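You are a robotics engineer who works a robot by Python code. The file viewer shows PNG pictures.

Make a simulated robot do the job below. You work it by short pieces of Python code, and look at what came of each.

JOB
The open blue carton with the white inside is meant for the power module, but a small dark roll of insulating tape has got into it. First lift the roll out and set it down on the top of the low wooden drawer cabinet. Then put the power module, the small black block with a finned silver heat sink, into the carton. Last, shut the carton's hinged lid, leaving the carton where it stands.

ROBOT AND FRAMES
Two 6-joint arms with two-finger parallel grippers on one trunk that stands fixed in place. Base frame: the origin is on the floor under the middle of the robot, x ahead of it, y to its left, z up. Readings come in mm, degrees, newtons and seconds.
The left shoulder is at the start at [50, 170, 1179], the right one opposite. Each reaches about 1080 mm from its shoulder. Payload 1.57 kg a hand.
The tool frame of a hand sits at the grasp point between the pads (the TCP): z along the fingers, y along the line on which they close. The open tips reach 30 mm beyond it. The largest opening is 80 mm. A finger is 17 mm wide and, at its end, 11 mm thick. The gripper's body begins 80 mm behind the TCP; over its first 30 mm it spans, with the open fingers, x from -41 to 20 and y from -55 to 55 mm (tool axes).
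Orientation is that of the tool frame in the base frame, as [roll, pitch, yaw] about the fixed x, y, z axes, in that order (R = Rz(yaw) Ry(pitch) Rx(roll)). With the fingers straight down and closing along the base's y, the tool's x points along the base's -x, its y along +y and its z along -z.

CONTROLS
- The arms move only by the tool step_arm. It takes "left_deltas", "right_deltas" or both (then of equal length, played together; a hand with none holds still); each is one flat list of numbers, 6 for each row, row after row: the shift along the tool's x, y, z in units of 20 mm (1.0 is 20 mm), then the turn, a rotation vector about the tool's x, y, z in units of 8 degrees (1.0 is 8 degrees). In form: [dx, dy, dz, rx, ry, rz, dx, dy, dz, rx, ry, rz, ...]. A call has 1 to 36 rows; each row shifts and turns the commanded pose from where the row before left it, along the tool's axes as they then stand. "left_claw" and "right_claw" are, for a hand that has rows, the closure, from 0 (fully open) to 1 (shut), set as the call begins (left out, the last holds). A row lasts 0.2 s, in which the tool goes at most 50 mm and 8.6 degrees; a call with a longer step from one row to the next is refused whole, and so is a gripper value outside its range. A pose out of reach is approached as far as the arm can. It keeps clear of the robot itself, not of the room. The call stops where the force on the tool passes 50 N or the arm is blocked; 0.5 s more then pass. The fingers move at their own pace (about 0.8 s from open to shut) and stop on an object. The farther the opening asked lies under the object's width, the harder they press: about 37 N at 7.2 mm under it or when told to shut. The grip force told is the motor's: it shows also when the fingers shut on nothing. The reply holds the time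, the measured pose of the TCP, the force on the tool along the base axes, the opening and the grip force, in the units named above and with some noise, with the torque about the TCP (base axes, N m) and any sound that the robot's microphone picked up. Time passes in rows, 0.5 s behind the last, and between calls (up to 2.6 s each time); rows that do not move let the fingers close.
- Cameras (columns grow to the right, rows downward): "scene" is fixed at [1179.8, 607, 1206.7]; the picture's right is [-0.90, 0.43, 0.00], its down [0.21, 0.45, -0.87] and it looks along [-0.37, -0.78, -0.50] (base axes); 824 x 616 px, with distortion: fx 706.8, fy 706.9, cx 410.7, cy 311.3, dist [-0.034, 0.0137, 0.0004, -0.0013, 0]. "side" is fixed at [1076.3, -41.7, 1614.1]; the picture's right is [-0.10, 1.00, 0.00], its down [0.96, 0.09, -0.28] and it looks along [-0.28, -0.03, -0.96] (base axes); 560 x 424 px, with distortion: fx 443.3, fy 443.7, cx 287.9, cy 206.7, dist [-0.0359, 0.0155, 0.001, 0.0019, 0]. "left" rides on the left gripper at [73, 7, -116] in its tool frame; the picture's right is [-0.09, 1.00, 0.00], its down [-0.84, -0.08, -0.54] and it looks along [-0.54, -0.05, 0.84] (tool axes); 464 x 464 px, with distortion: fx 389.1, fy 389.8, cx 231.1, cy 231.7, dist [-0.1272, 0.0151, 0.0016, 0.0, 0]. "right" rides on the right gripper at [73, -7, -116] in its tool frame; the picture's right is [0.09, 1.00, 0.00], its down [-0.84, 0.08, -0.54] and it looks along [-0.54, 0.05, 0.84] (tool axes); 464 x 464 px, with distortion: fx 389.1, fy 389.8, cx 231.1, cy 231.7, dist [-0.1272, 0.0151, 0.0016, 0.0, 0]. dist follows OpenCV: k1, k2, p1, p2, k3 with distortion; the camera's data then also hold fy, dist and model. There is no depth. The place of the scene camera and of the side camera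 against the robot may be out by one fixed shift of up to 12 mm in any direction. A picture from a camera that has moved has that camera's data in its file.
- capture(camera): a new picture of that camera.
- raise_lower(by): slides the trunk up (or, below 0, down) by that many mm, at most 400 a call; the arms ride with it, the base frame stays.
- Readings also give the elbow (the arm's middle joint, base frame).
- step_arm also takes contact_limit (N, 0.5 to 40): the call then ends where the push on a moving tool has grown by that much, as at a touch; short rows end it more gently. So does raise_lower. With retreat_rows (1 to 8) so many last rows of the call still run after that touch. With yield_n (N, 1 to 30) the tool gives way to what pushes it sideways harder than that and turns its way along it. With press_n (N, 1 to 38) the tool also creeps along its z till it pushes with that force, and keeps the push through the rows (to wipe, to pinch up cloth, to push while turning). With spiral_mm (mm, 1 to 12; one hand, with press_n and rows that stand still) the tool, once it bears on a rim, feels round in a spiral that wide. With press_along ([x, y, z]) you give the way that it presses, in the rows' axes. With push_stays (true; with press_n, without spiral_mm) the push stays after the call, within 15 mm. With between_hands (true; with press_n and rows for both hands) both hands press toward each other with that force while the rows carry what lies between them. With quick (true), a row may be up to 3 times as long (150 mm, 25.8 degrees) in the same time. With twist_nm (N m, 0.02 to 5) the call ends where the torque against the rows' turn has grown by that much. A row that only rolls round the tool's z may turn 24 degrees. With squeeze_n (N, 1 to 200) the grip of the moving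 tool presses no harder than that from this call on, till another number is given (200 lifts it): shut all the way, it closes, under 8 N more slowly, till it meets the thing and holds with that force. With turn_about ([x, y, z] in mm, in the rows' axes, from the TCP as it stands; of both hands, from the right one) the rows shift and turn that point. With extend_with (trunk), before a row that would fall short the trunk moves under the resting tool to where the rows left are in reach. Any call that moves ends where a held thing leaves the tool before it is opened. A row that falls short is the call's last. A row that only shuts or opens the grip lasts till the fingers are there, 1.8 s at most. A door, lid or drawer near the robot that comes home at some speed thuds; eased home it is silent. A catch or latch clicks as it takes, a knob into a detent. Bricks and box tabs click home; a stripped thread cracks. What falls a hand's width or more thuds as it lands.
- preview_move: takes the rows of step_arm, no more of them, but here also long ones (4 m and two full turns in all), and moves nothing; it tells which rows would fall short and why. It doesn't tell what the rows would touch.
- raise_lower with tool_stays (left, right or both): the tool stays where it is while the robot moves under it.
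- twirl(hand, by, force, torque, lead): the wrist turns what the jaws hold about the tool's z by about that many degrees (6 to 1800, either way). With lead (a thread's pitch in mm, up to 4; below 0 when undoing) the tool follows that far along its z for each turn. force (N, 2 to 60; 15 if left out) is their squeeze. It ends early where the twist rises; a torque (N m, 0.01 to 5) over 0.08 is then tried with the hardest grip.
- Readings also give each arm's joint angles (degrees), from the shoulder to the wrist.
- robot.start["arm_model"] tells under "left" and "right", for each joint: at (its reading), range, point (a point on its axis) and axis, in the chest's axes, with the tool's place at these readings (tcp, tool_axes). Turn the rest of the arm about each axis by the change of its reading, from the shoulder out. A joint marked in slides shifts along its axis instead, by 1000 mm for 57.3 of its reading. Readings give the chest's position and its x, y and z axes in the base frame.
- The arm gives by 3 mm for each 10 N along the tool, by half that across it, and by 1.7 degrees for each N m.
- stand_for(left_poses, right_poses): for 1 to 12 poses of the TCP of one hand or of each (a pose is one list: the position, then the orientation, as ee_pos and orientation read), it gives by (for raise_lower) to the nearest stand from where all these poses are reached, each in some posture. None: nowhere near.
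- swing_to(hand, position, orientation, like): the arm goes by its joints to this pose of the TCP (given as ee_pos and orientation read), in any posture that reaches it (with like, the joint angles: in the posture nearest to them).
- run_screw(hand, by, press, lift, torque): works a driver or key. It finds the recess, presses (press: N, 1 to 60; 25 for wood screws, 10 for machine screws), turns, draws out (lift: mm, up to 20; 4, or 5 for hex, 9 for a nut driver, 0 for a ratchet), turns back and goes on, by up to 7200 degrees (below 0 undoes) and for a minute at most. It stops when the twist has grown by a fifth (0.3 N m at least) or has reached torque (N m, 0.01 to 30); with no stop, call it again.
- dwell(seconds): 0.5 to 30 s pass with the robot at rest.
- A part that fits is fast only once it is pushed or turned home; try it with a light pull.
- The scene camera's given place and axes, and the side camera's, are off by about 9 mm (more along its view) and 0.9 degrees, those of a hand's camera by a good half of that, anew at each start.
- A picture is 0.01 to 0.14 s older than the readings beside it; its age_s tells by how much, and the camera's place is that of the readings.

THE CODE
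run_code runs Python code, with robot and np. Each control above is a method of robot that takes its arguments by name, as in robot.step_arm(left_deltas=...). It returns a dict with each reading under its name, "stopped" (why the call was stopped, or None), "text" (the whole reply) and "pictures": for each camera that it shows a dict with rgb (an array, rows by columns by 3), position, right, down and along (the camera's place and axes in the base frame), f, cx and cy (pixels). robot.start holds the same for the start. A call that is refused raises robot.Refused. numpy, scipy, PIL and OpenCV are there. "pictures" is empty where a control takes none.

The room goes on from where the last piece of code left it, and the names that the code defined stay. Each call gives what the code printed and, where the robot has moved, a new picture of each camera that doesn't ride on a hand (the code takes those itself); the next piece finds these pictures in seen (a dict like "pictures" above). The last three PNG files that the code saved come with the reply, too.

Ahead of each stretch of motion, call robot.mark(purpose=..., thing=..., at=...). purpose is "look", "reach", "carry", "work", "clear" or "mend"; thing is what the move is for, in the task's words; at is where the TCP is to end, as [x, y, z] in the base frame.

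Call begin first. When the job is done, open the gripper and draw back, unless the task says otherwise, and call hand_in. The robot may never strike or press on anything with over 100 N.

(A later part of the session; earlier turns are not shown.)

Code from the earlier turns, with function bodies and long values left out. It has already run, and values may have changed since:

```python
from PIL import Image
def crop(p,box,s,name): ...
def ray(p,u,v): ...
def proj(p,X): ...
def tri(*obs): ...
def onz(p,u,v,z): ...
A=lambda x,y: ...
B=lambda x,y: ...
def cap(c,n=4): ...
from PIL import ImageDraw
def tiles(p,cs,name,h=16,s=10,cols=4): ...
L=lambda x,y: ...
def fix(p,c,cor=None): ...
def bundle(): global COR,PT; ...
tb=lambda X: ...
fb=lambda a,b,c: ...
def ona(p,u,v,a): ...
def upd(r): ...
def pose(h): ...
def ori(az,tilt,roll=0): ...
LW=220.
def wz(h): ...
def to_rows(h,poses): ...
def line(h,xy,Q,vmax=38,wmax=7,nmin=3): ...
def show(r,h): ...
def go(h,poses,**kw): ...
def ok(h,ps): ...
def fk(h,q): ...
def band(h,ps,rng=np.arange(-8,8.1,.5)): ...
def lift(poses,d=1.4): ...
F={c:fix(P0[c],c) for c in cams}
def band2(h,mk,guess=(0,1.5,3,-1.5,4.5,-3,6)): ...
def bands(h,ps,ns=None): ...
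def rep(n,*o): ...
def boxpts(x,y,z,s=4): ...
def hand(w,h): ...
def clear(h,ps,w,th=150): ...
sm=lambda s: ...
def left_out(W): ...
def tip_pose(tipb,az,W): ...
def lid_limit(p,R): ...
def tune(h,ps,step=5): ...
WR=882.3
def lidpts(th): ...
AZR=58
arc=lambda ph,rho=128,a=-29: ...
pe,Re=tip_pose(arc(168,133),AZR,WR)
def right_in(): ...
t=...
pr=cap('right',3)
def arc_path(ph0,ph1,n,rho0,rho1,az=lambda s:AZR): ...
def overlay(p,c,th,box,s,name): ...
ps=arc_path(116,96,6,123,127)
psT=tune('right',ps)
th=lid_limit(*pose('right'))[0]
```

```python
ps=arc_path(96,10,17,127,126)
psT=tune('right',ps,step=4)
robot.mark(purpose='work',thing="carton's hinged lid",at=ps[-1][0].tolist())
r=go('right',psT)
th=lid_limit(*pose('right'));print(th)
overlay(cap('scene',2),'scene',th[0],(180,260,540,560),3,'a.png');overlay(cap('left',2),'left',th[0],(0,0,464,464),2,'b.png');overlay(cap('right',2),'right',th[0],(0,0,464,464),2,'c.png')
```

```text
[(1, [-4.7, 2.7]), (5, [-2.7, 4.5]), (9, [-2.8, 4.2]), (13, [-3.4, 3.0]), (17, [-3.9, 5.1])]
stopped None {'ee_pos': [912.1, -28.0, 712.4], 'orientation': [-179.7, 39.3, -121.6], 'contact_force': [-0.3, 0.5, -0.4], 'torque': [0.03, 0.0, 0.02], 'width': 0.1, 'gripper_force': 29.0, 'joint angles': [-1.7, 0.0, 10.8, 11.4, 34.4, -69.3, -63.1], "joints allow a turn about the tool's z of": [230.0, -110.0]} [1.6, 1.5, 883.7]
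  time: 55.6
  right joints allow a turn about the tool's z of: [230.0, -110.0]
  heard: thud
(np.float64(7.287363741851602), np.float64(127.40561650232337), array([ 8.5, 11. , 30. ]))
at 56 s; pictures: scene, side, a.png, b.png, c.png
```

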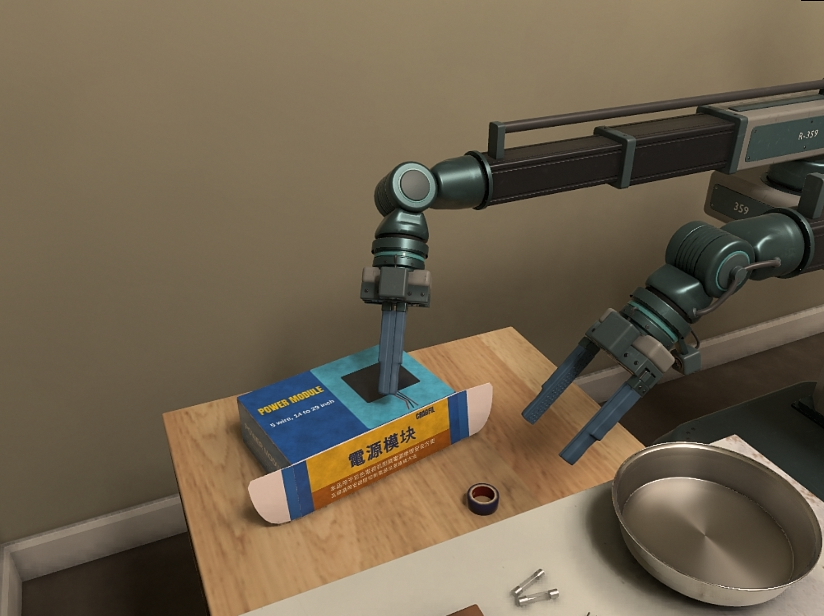

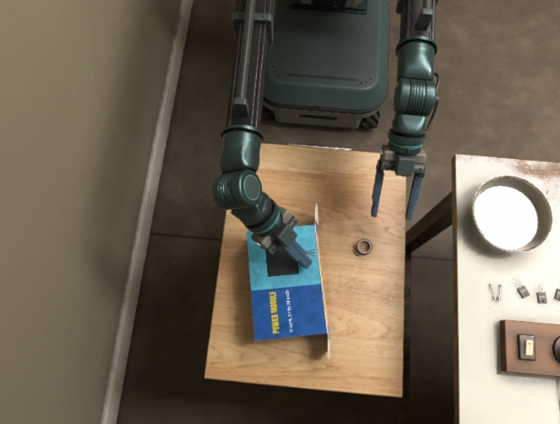

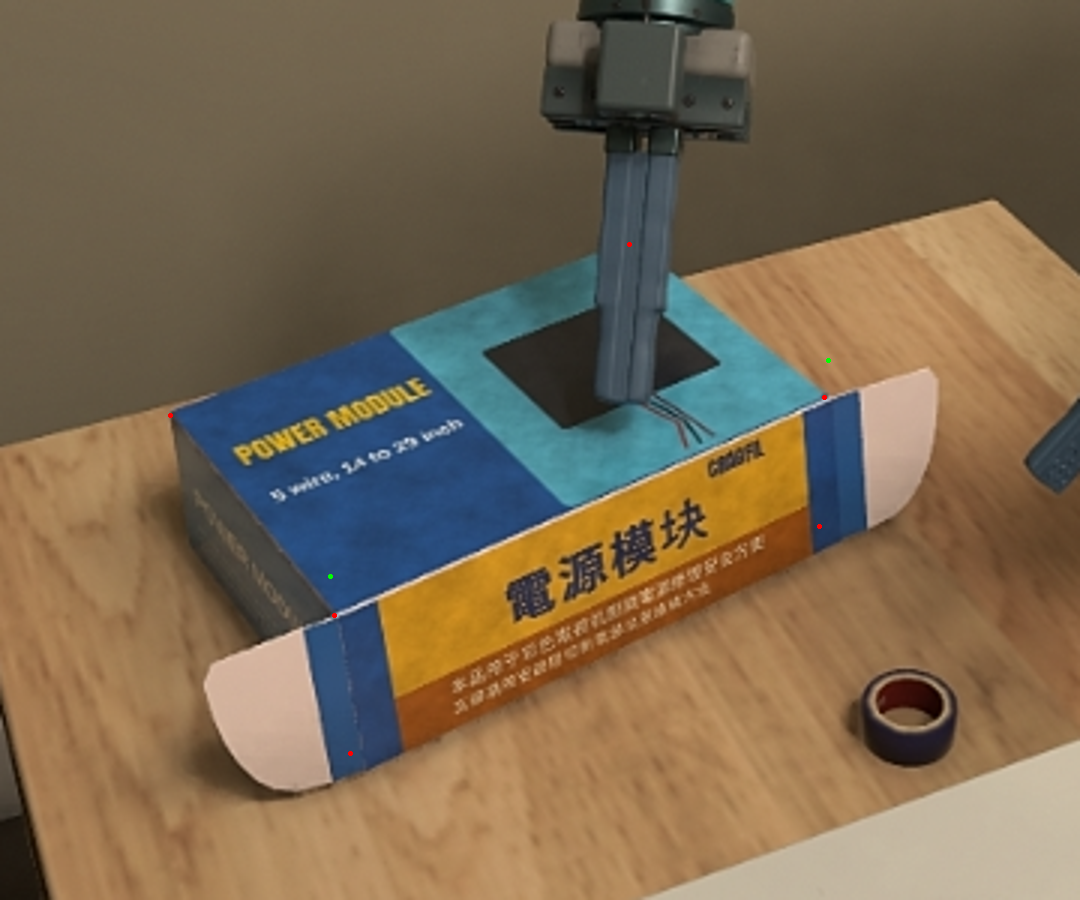

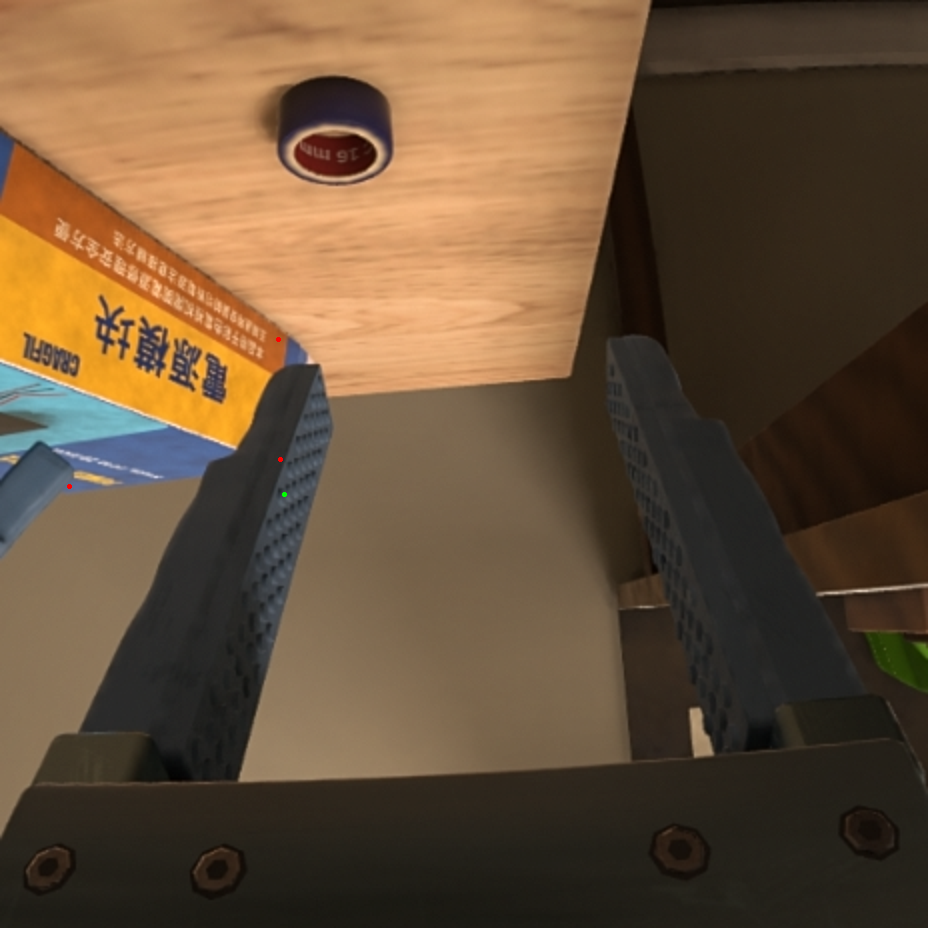

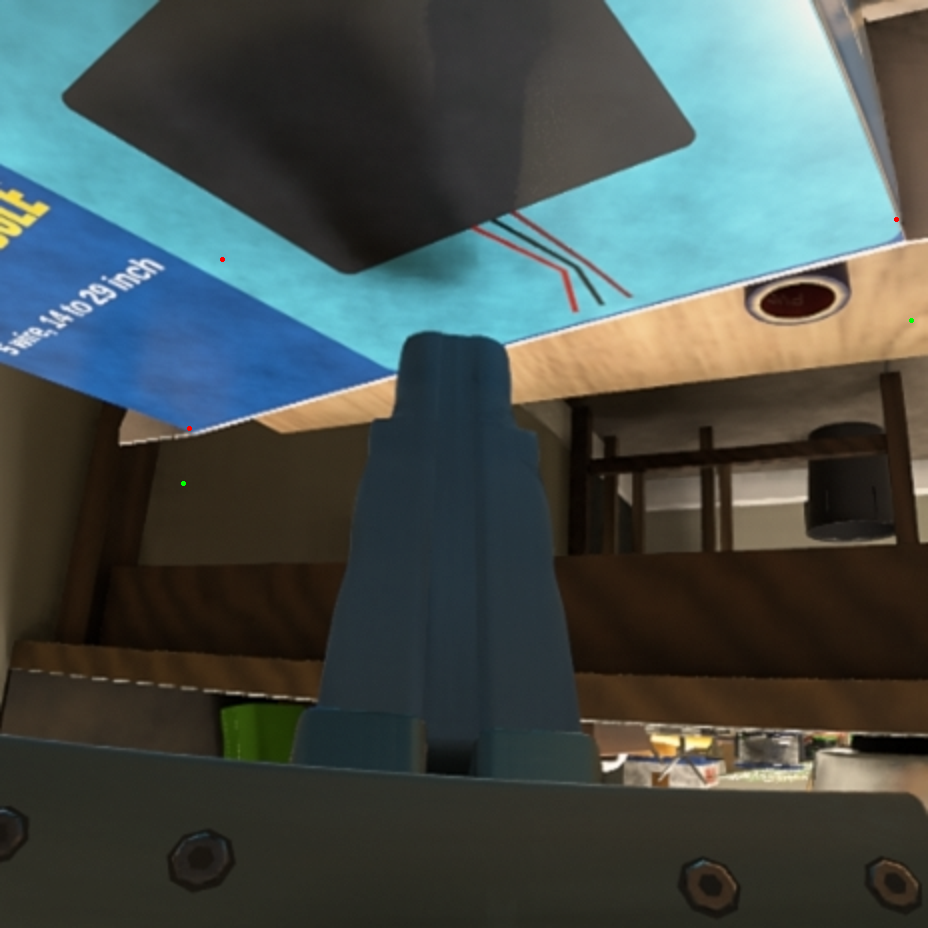

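```python
pf=cap('scene',5);ff=fix(pf,'scene')
for n,uv in(('fold far',(292.3,464.7)),('flap tip far',(301.3,517))):
    q=tb(ona(ff,*uv,113.6));print(n,q)
q=tb(ona(F['scene'],188.7,265.8,113.6))-tb(ona(F['scene'],189.5,303.3,113.6));print('flap at start',q,150-np.degrees(np.arctan2(q[2],q[1])))
overlay(pf,'scene',0,(225,385,335,535),7,'a.png');overlay(cap('side',4),'side',0,(220,190,390,370),6,'b.png')
```

```text
fold far [113.6 149.8   2.6]
flap tip far [113.6 158.8 -69. ]
flap at start [ 0.  25.3 65.1] 81.21142726239337
at 56 s; pictures: a.png, b.png
```

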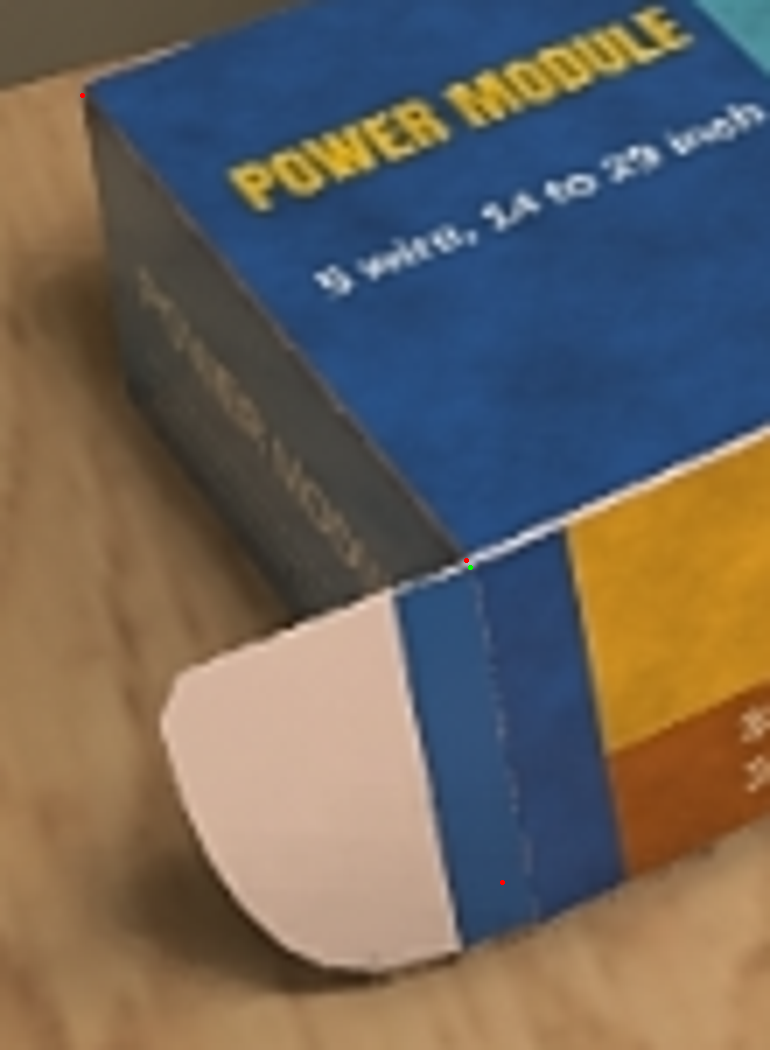

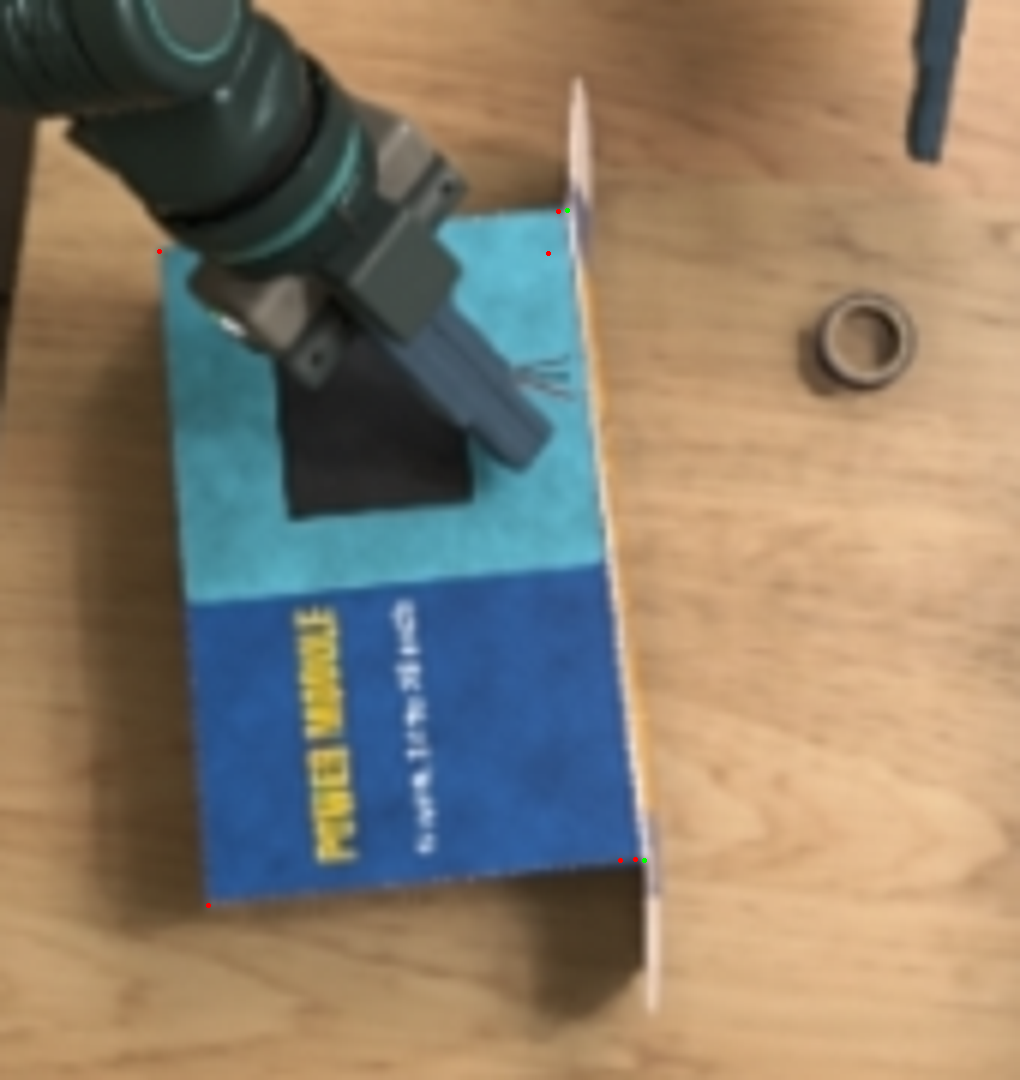

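```python
p,R=pose('right')
robot.mark(purpose='clear',thing="carton's hinged lid",at=[790,-130,float(p[2]+90)])
r=upd(robot.raise_lower(by=90));show(r,'right')
r=go('right',tune('right',line('right',[790,-130],pose('right')[1])),right_claw=0)
overlay(cap('scene',2),'scene',0,(180,260,540,560),3,'a.png')
```

```text
stopped None {'ee_pos': [911.7, -28.5, 801.9], 'orientation': [-179.8, 39.3, -121.6], 'contact_force': [-0.2, 0.4, -0.6], 'torque': [0.0, 0.01, 0.02], 'width': 0.1, 'gripper_force': 29.4, 'joint angles': [-1.7, 0.0, 10.8, 11.4, 34.4, -69.3, -63.1]} [0.8, 0.8, 972.2]
  time: 57.2
[(1, [-3.3, 2.7]), (5, [-1.2, 5.0]), (7, [-1.4, 4.6])]
stopped None {'ee_pos': [790.3, -129.9, 802.2], 'orientation': [180.0, 39.3, -121.7], 'contact_force': [-0.3, -0.6, -0.7], 'torque': [0.02, -0.02, 0.01], 'width': 79.2, 'gripper_force': 0.0, 'joint angles': [6.7, 0.0, 7.5, 8.0, 36.7, -74.3, -70.2], "joints allow a turn about the tool's z of": [240.0, -100.0]} [0.6, 0.7, 972.2]
  time: 59.1
  right joints allow a turn about the tool's z of: [240.0, -100.0]
at 59 s; pictures: scene, side, a.png
```

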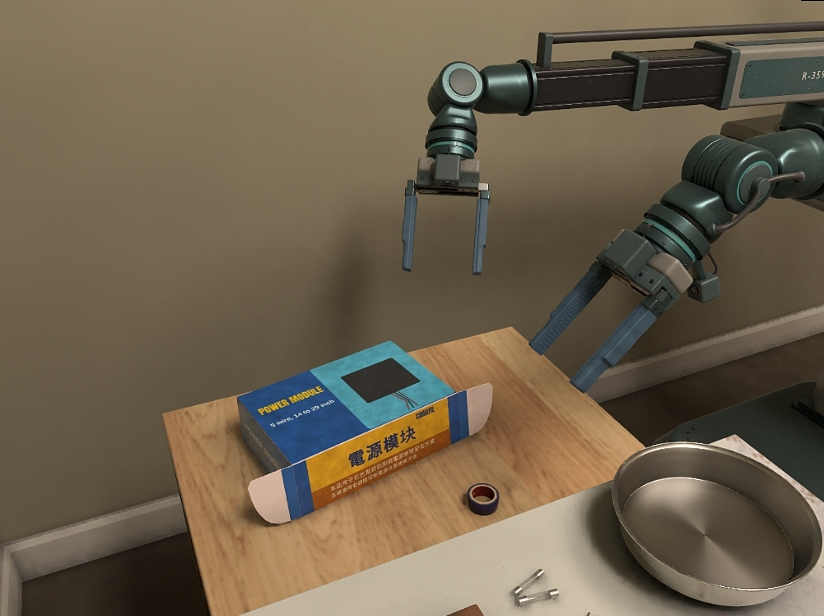

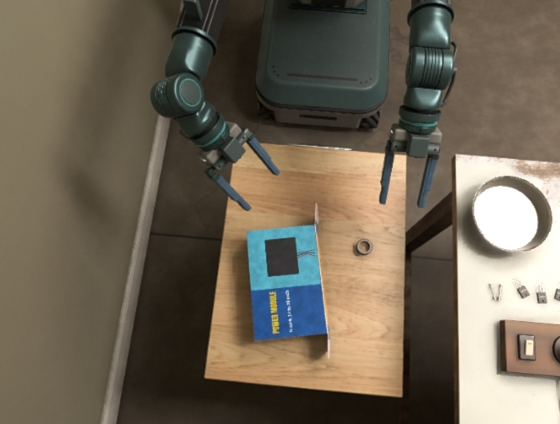

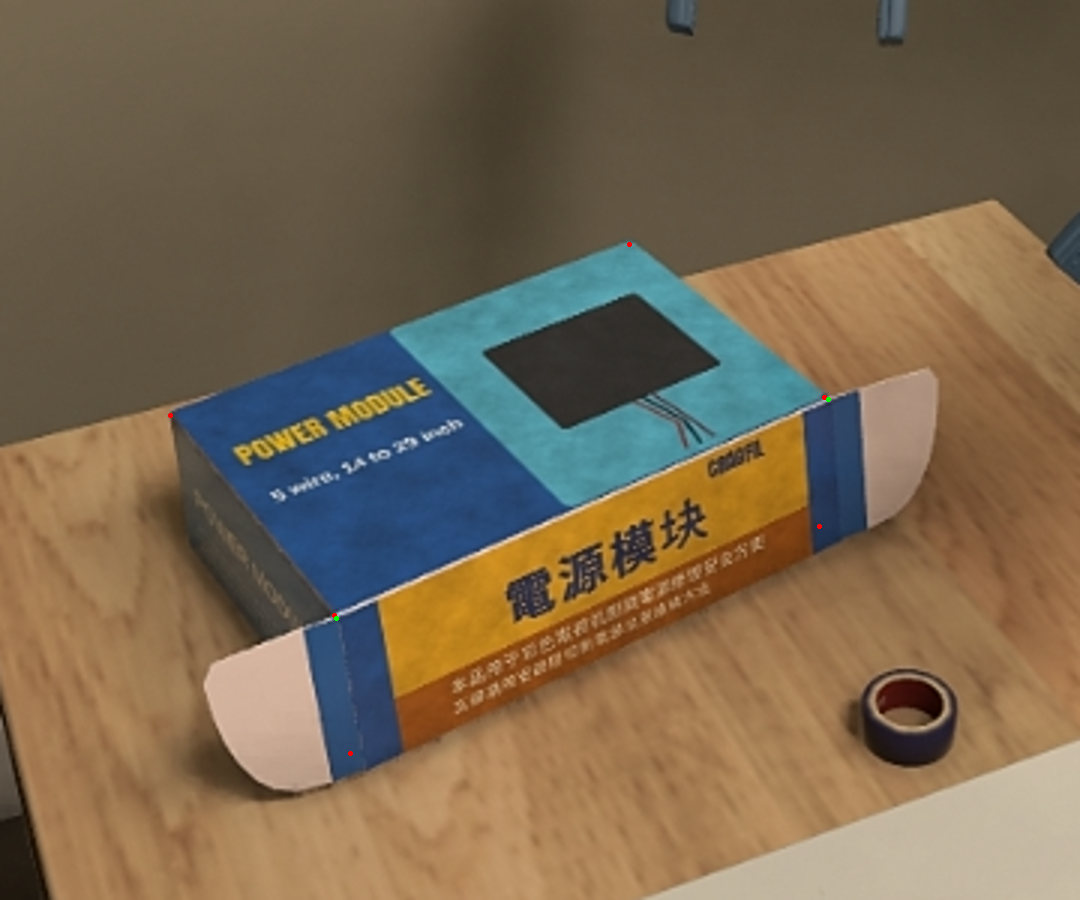

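Request:
hand_in()

```text
Handed in.
```

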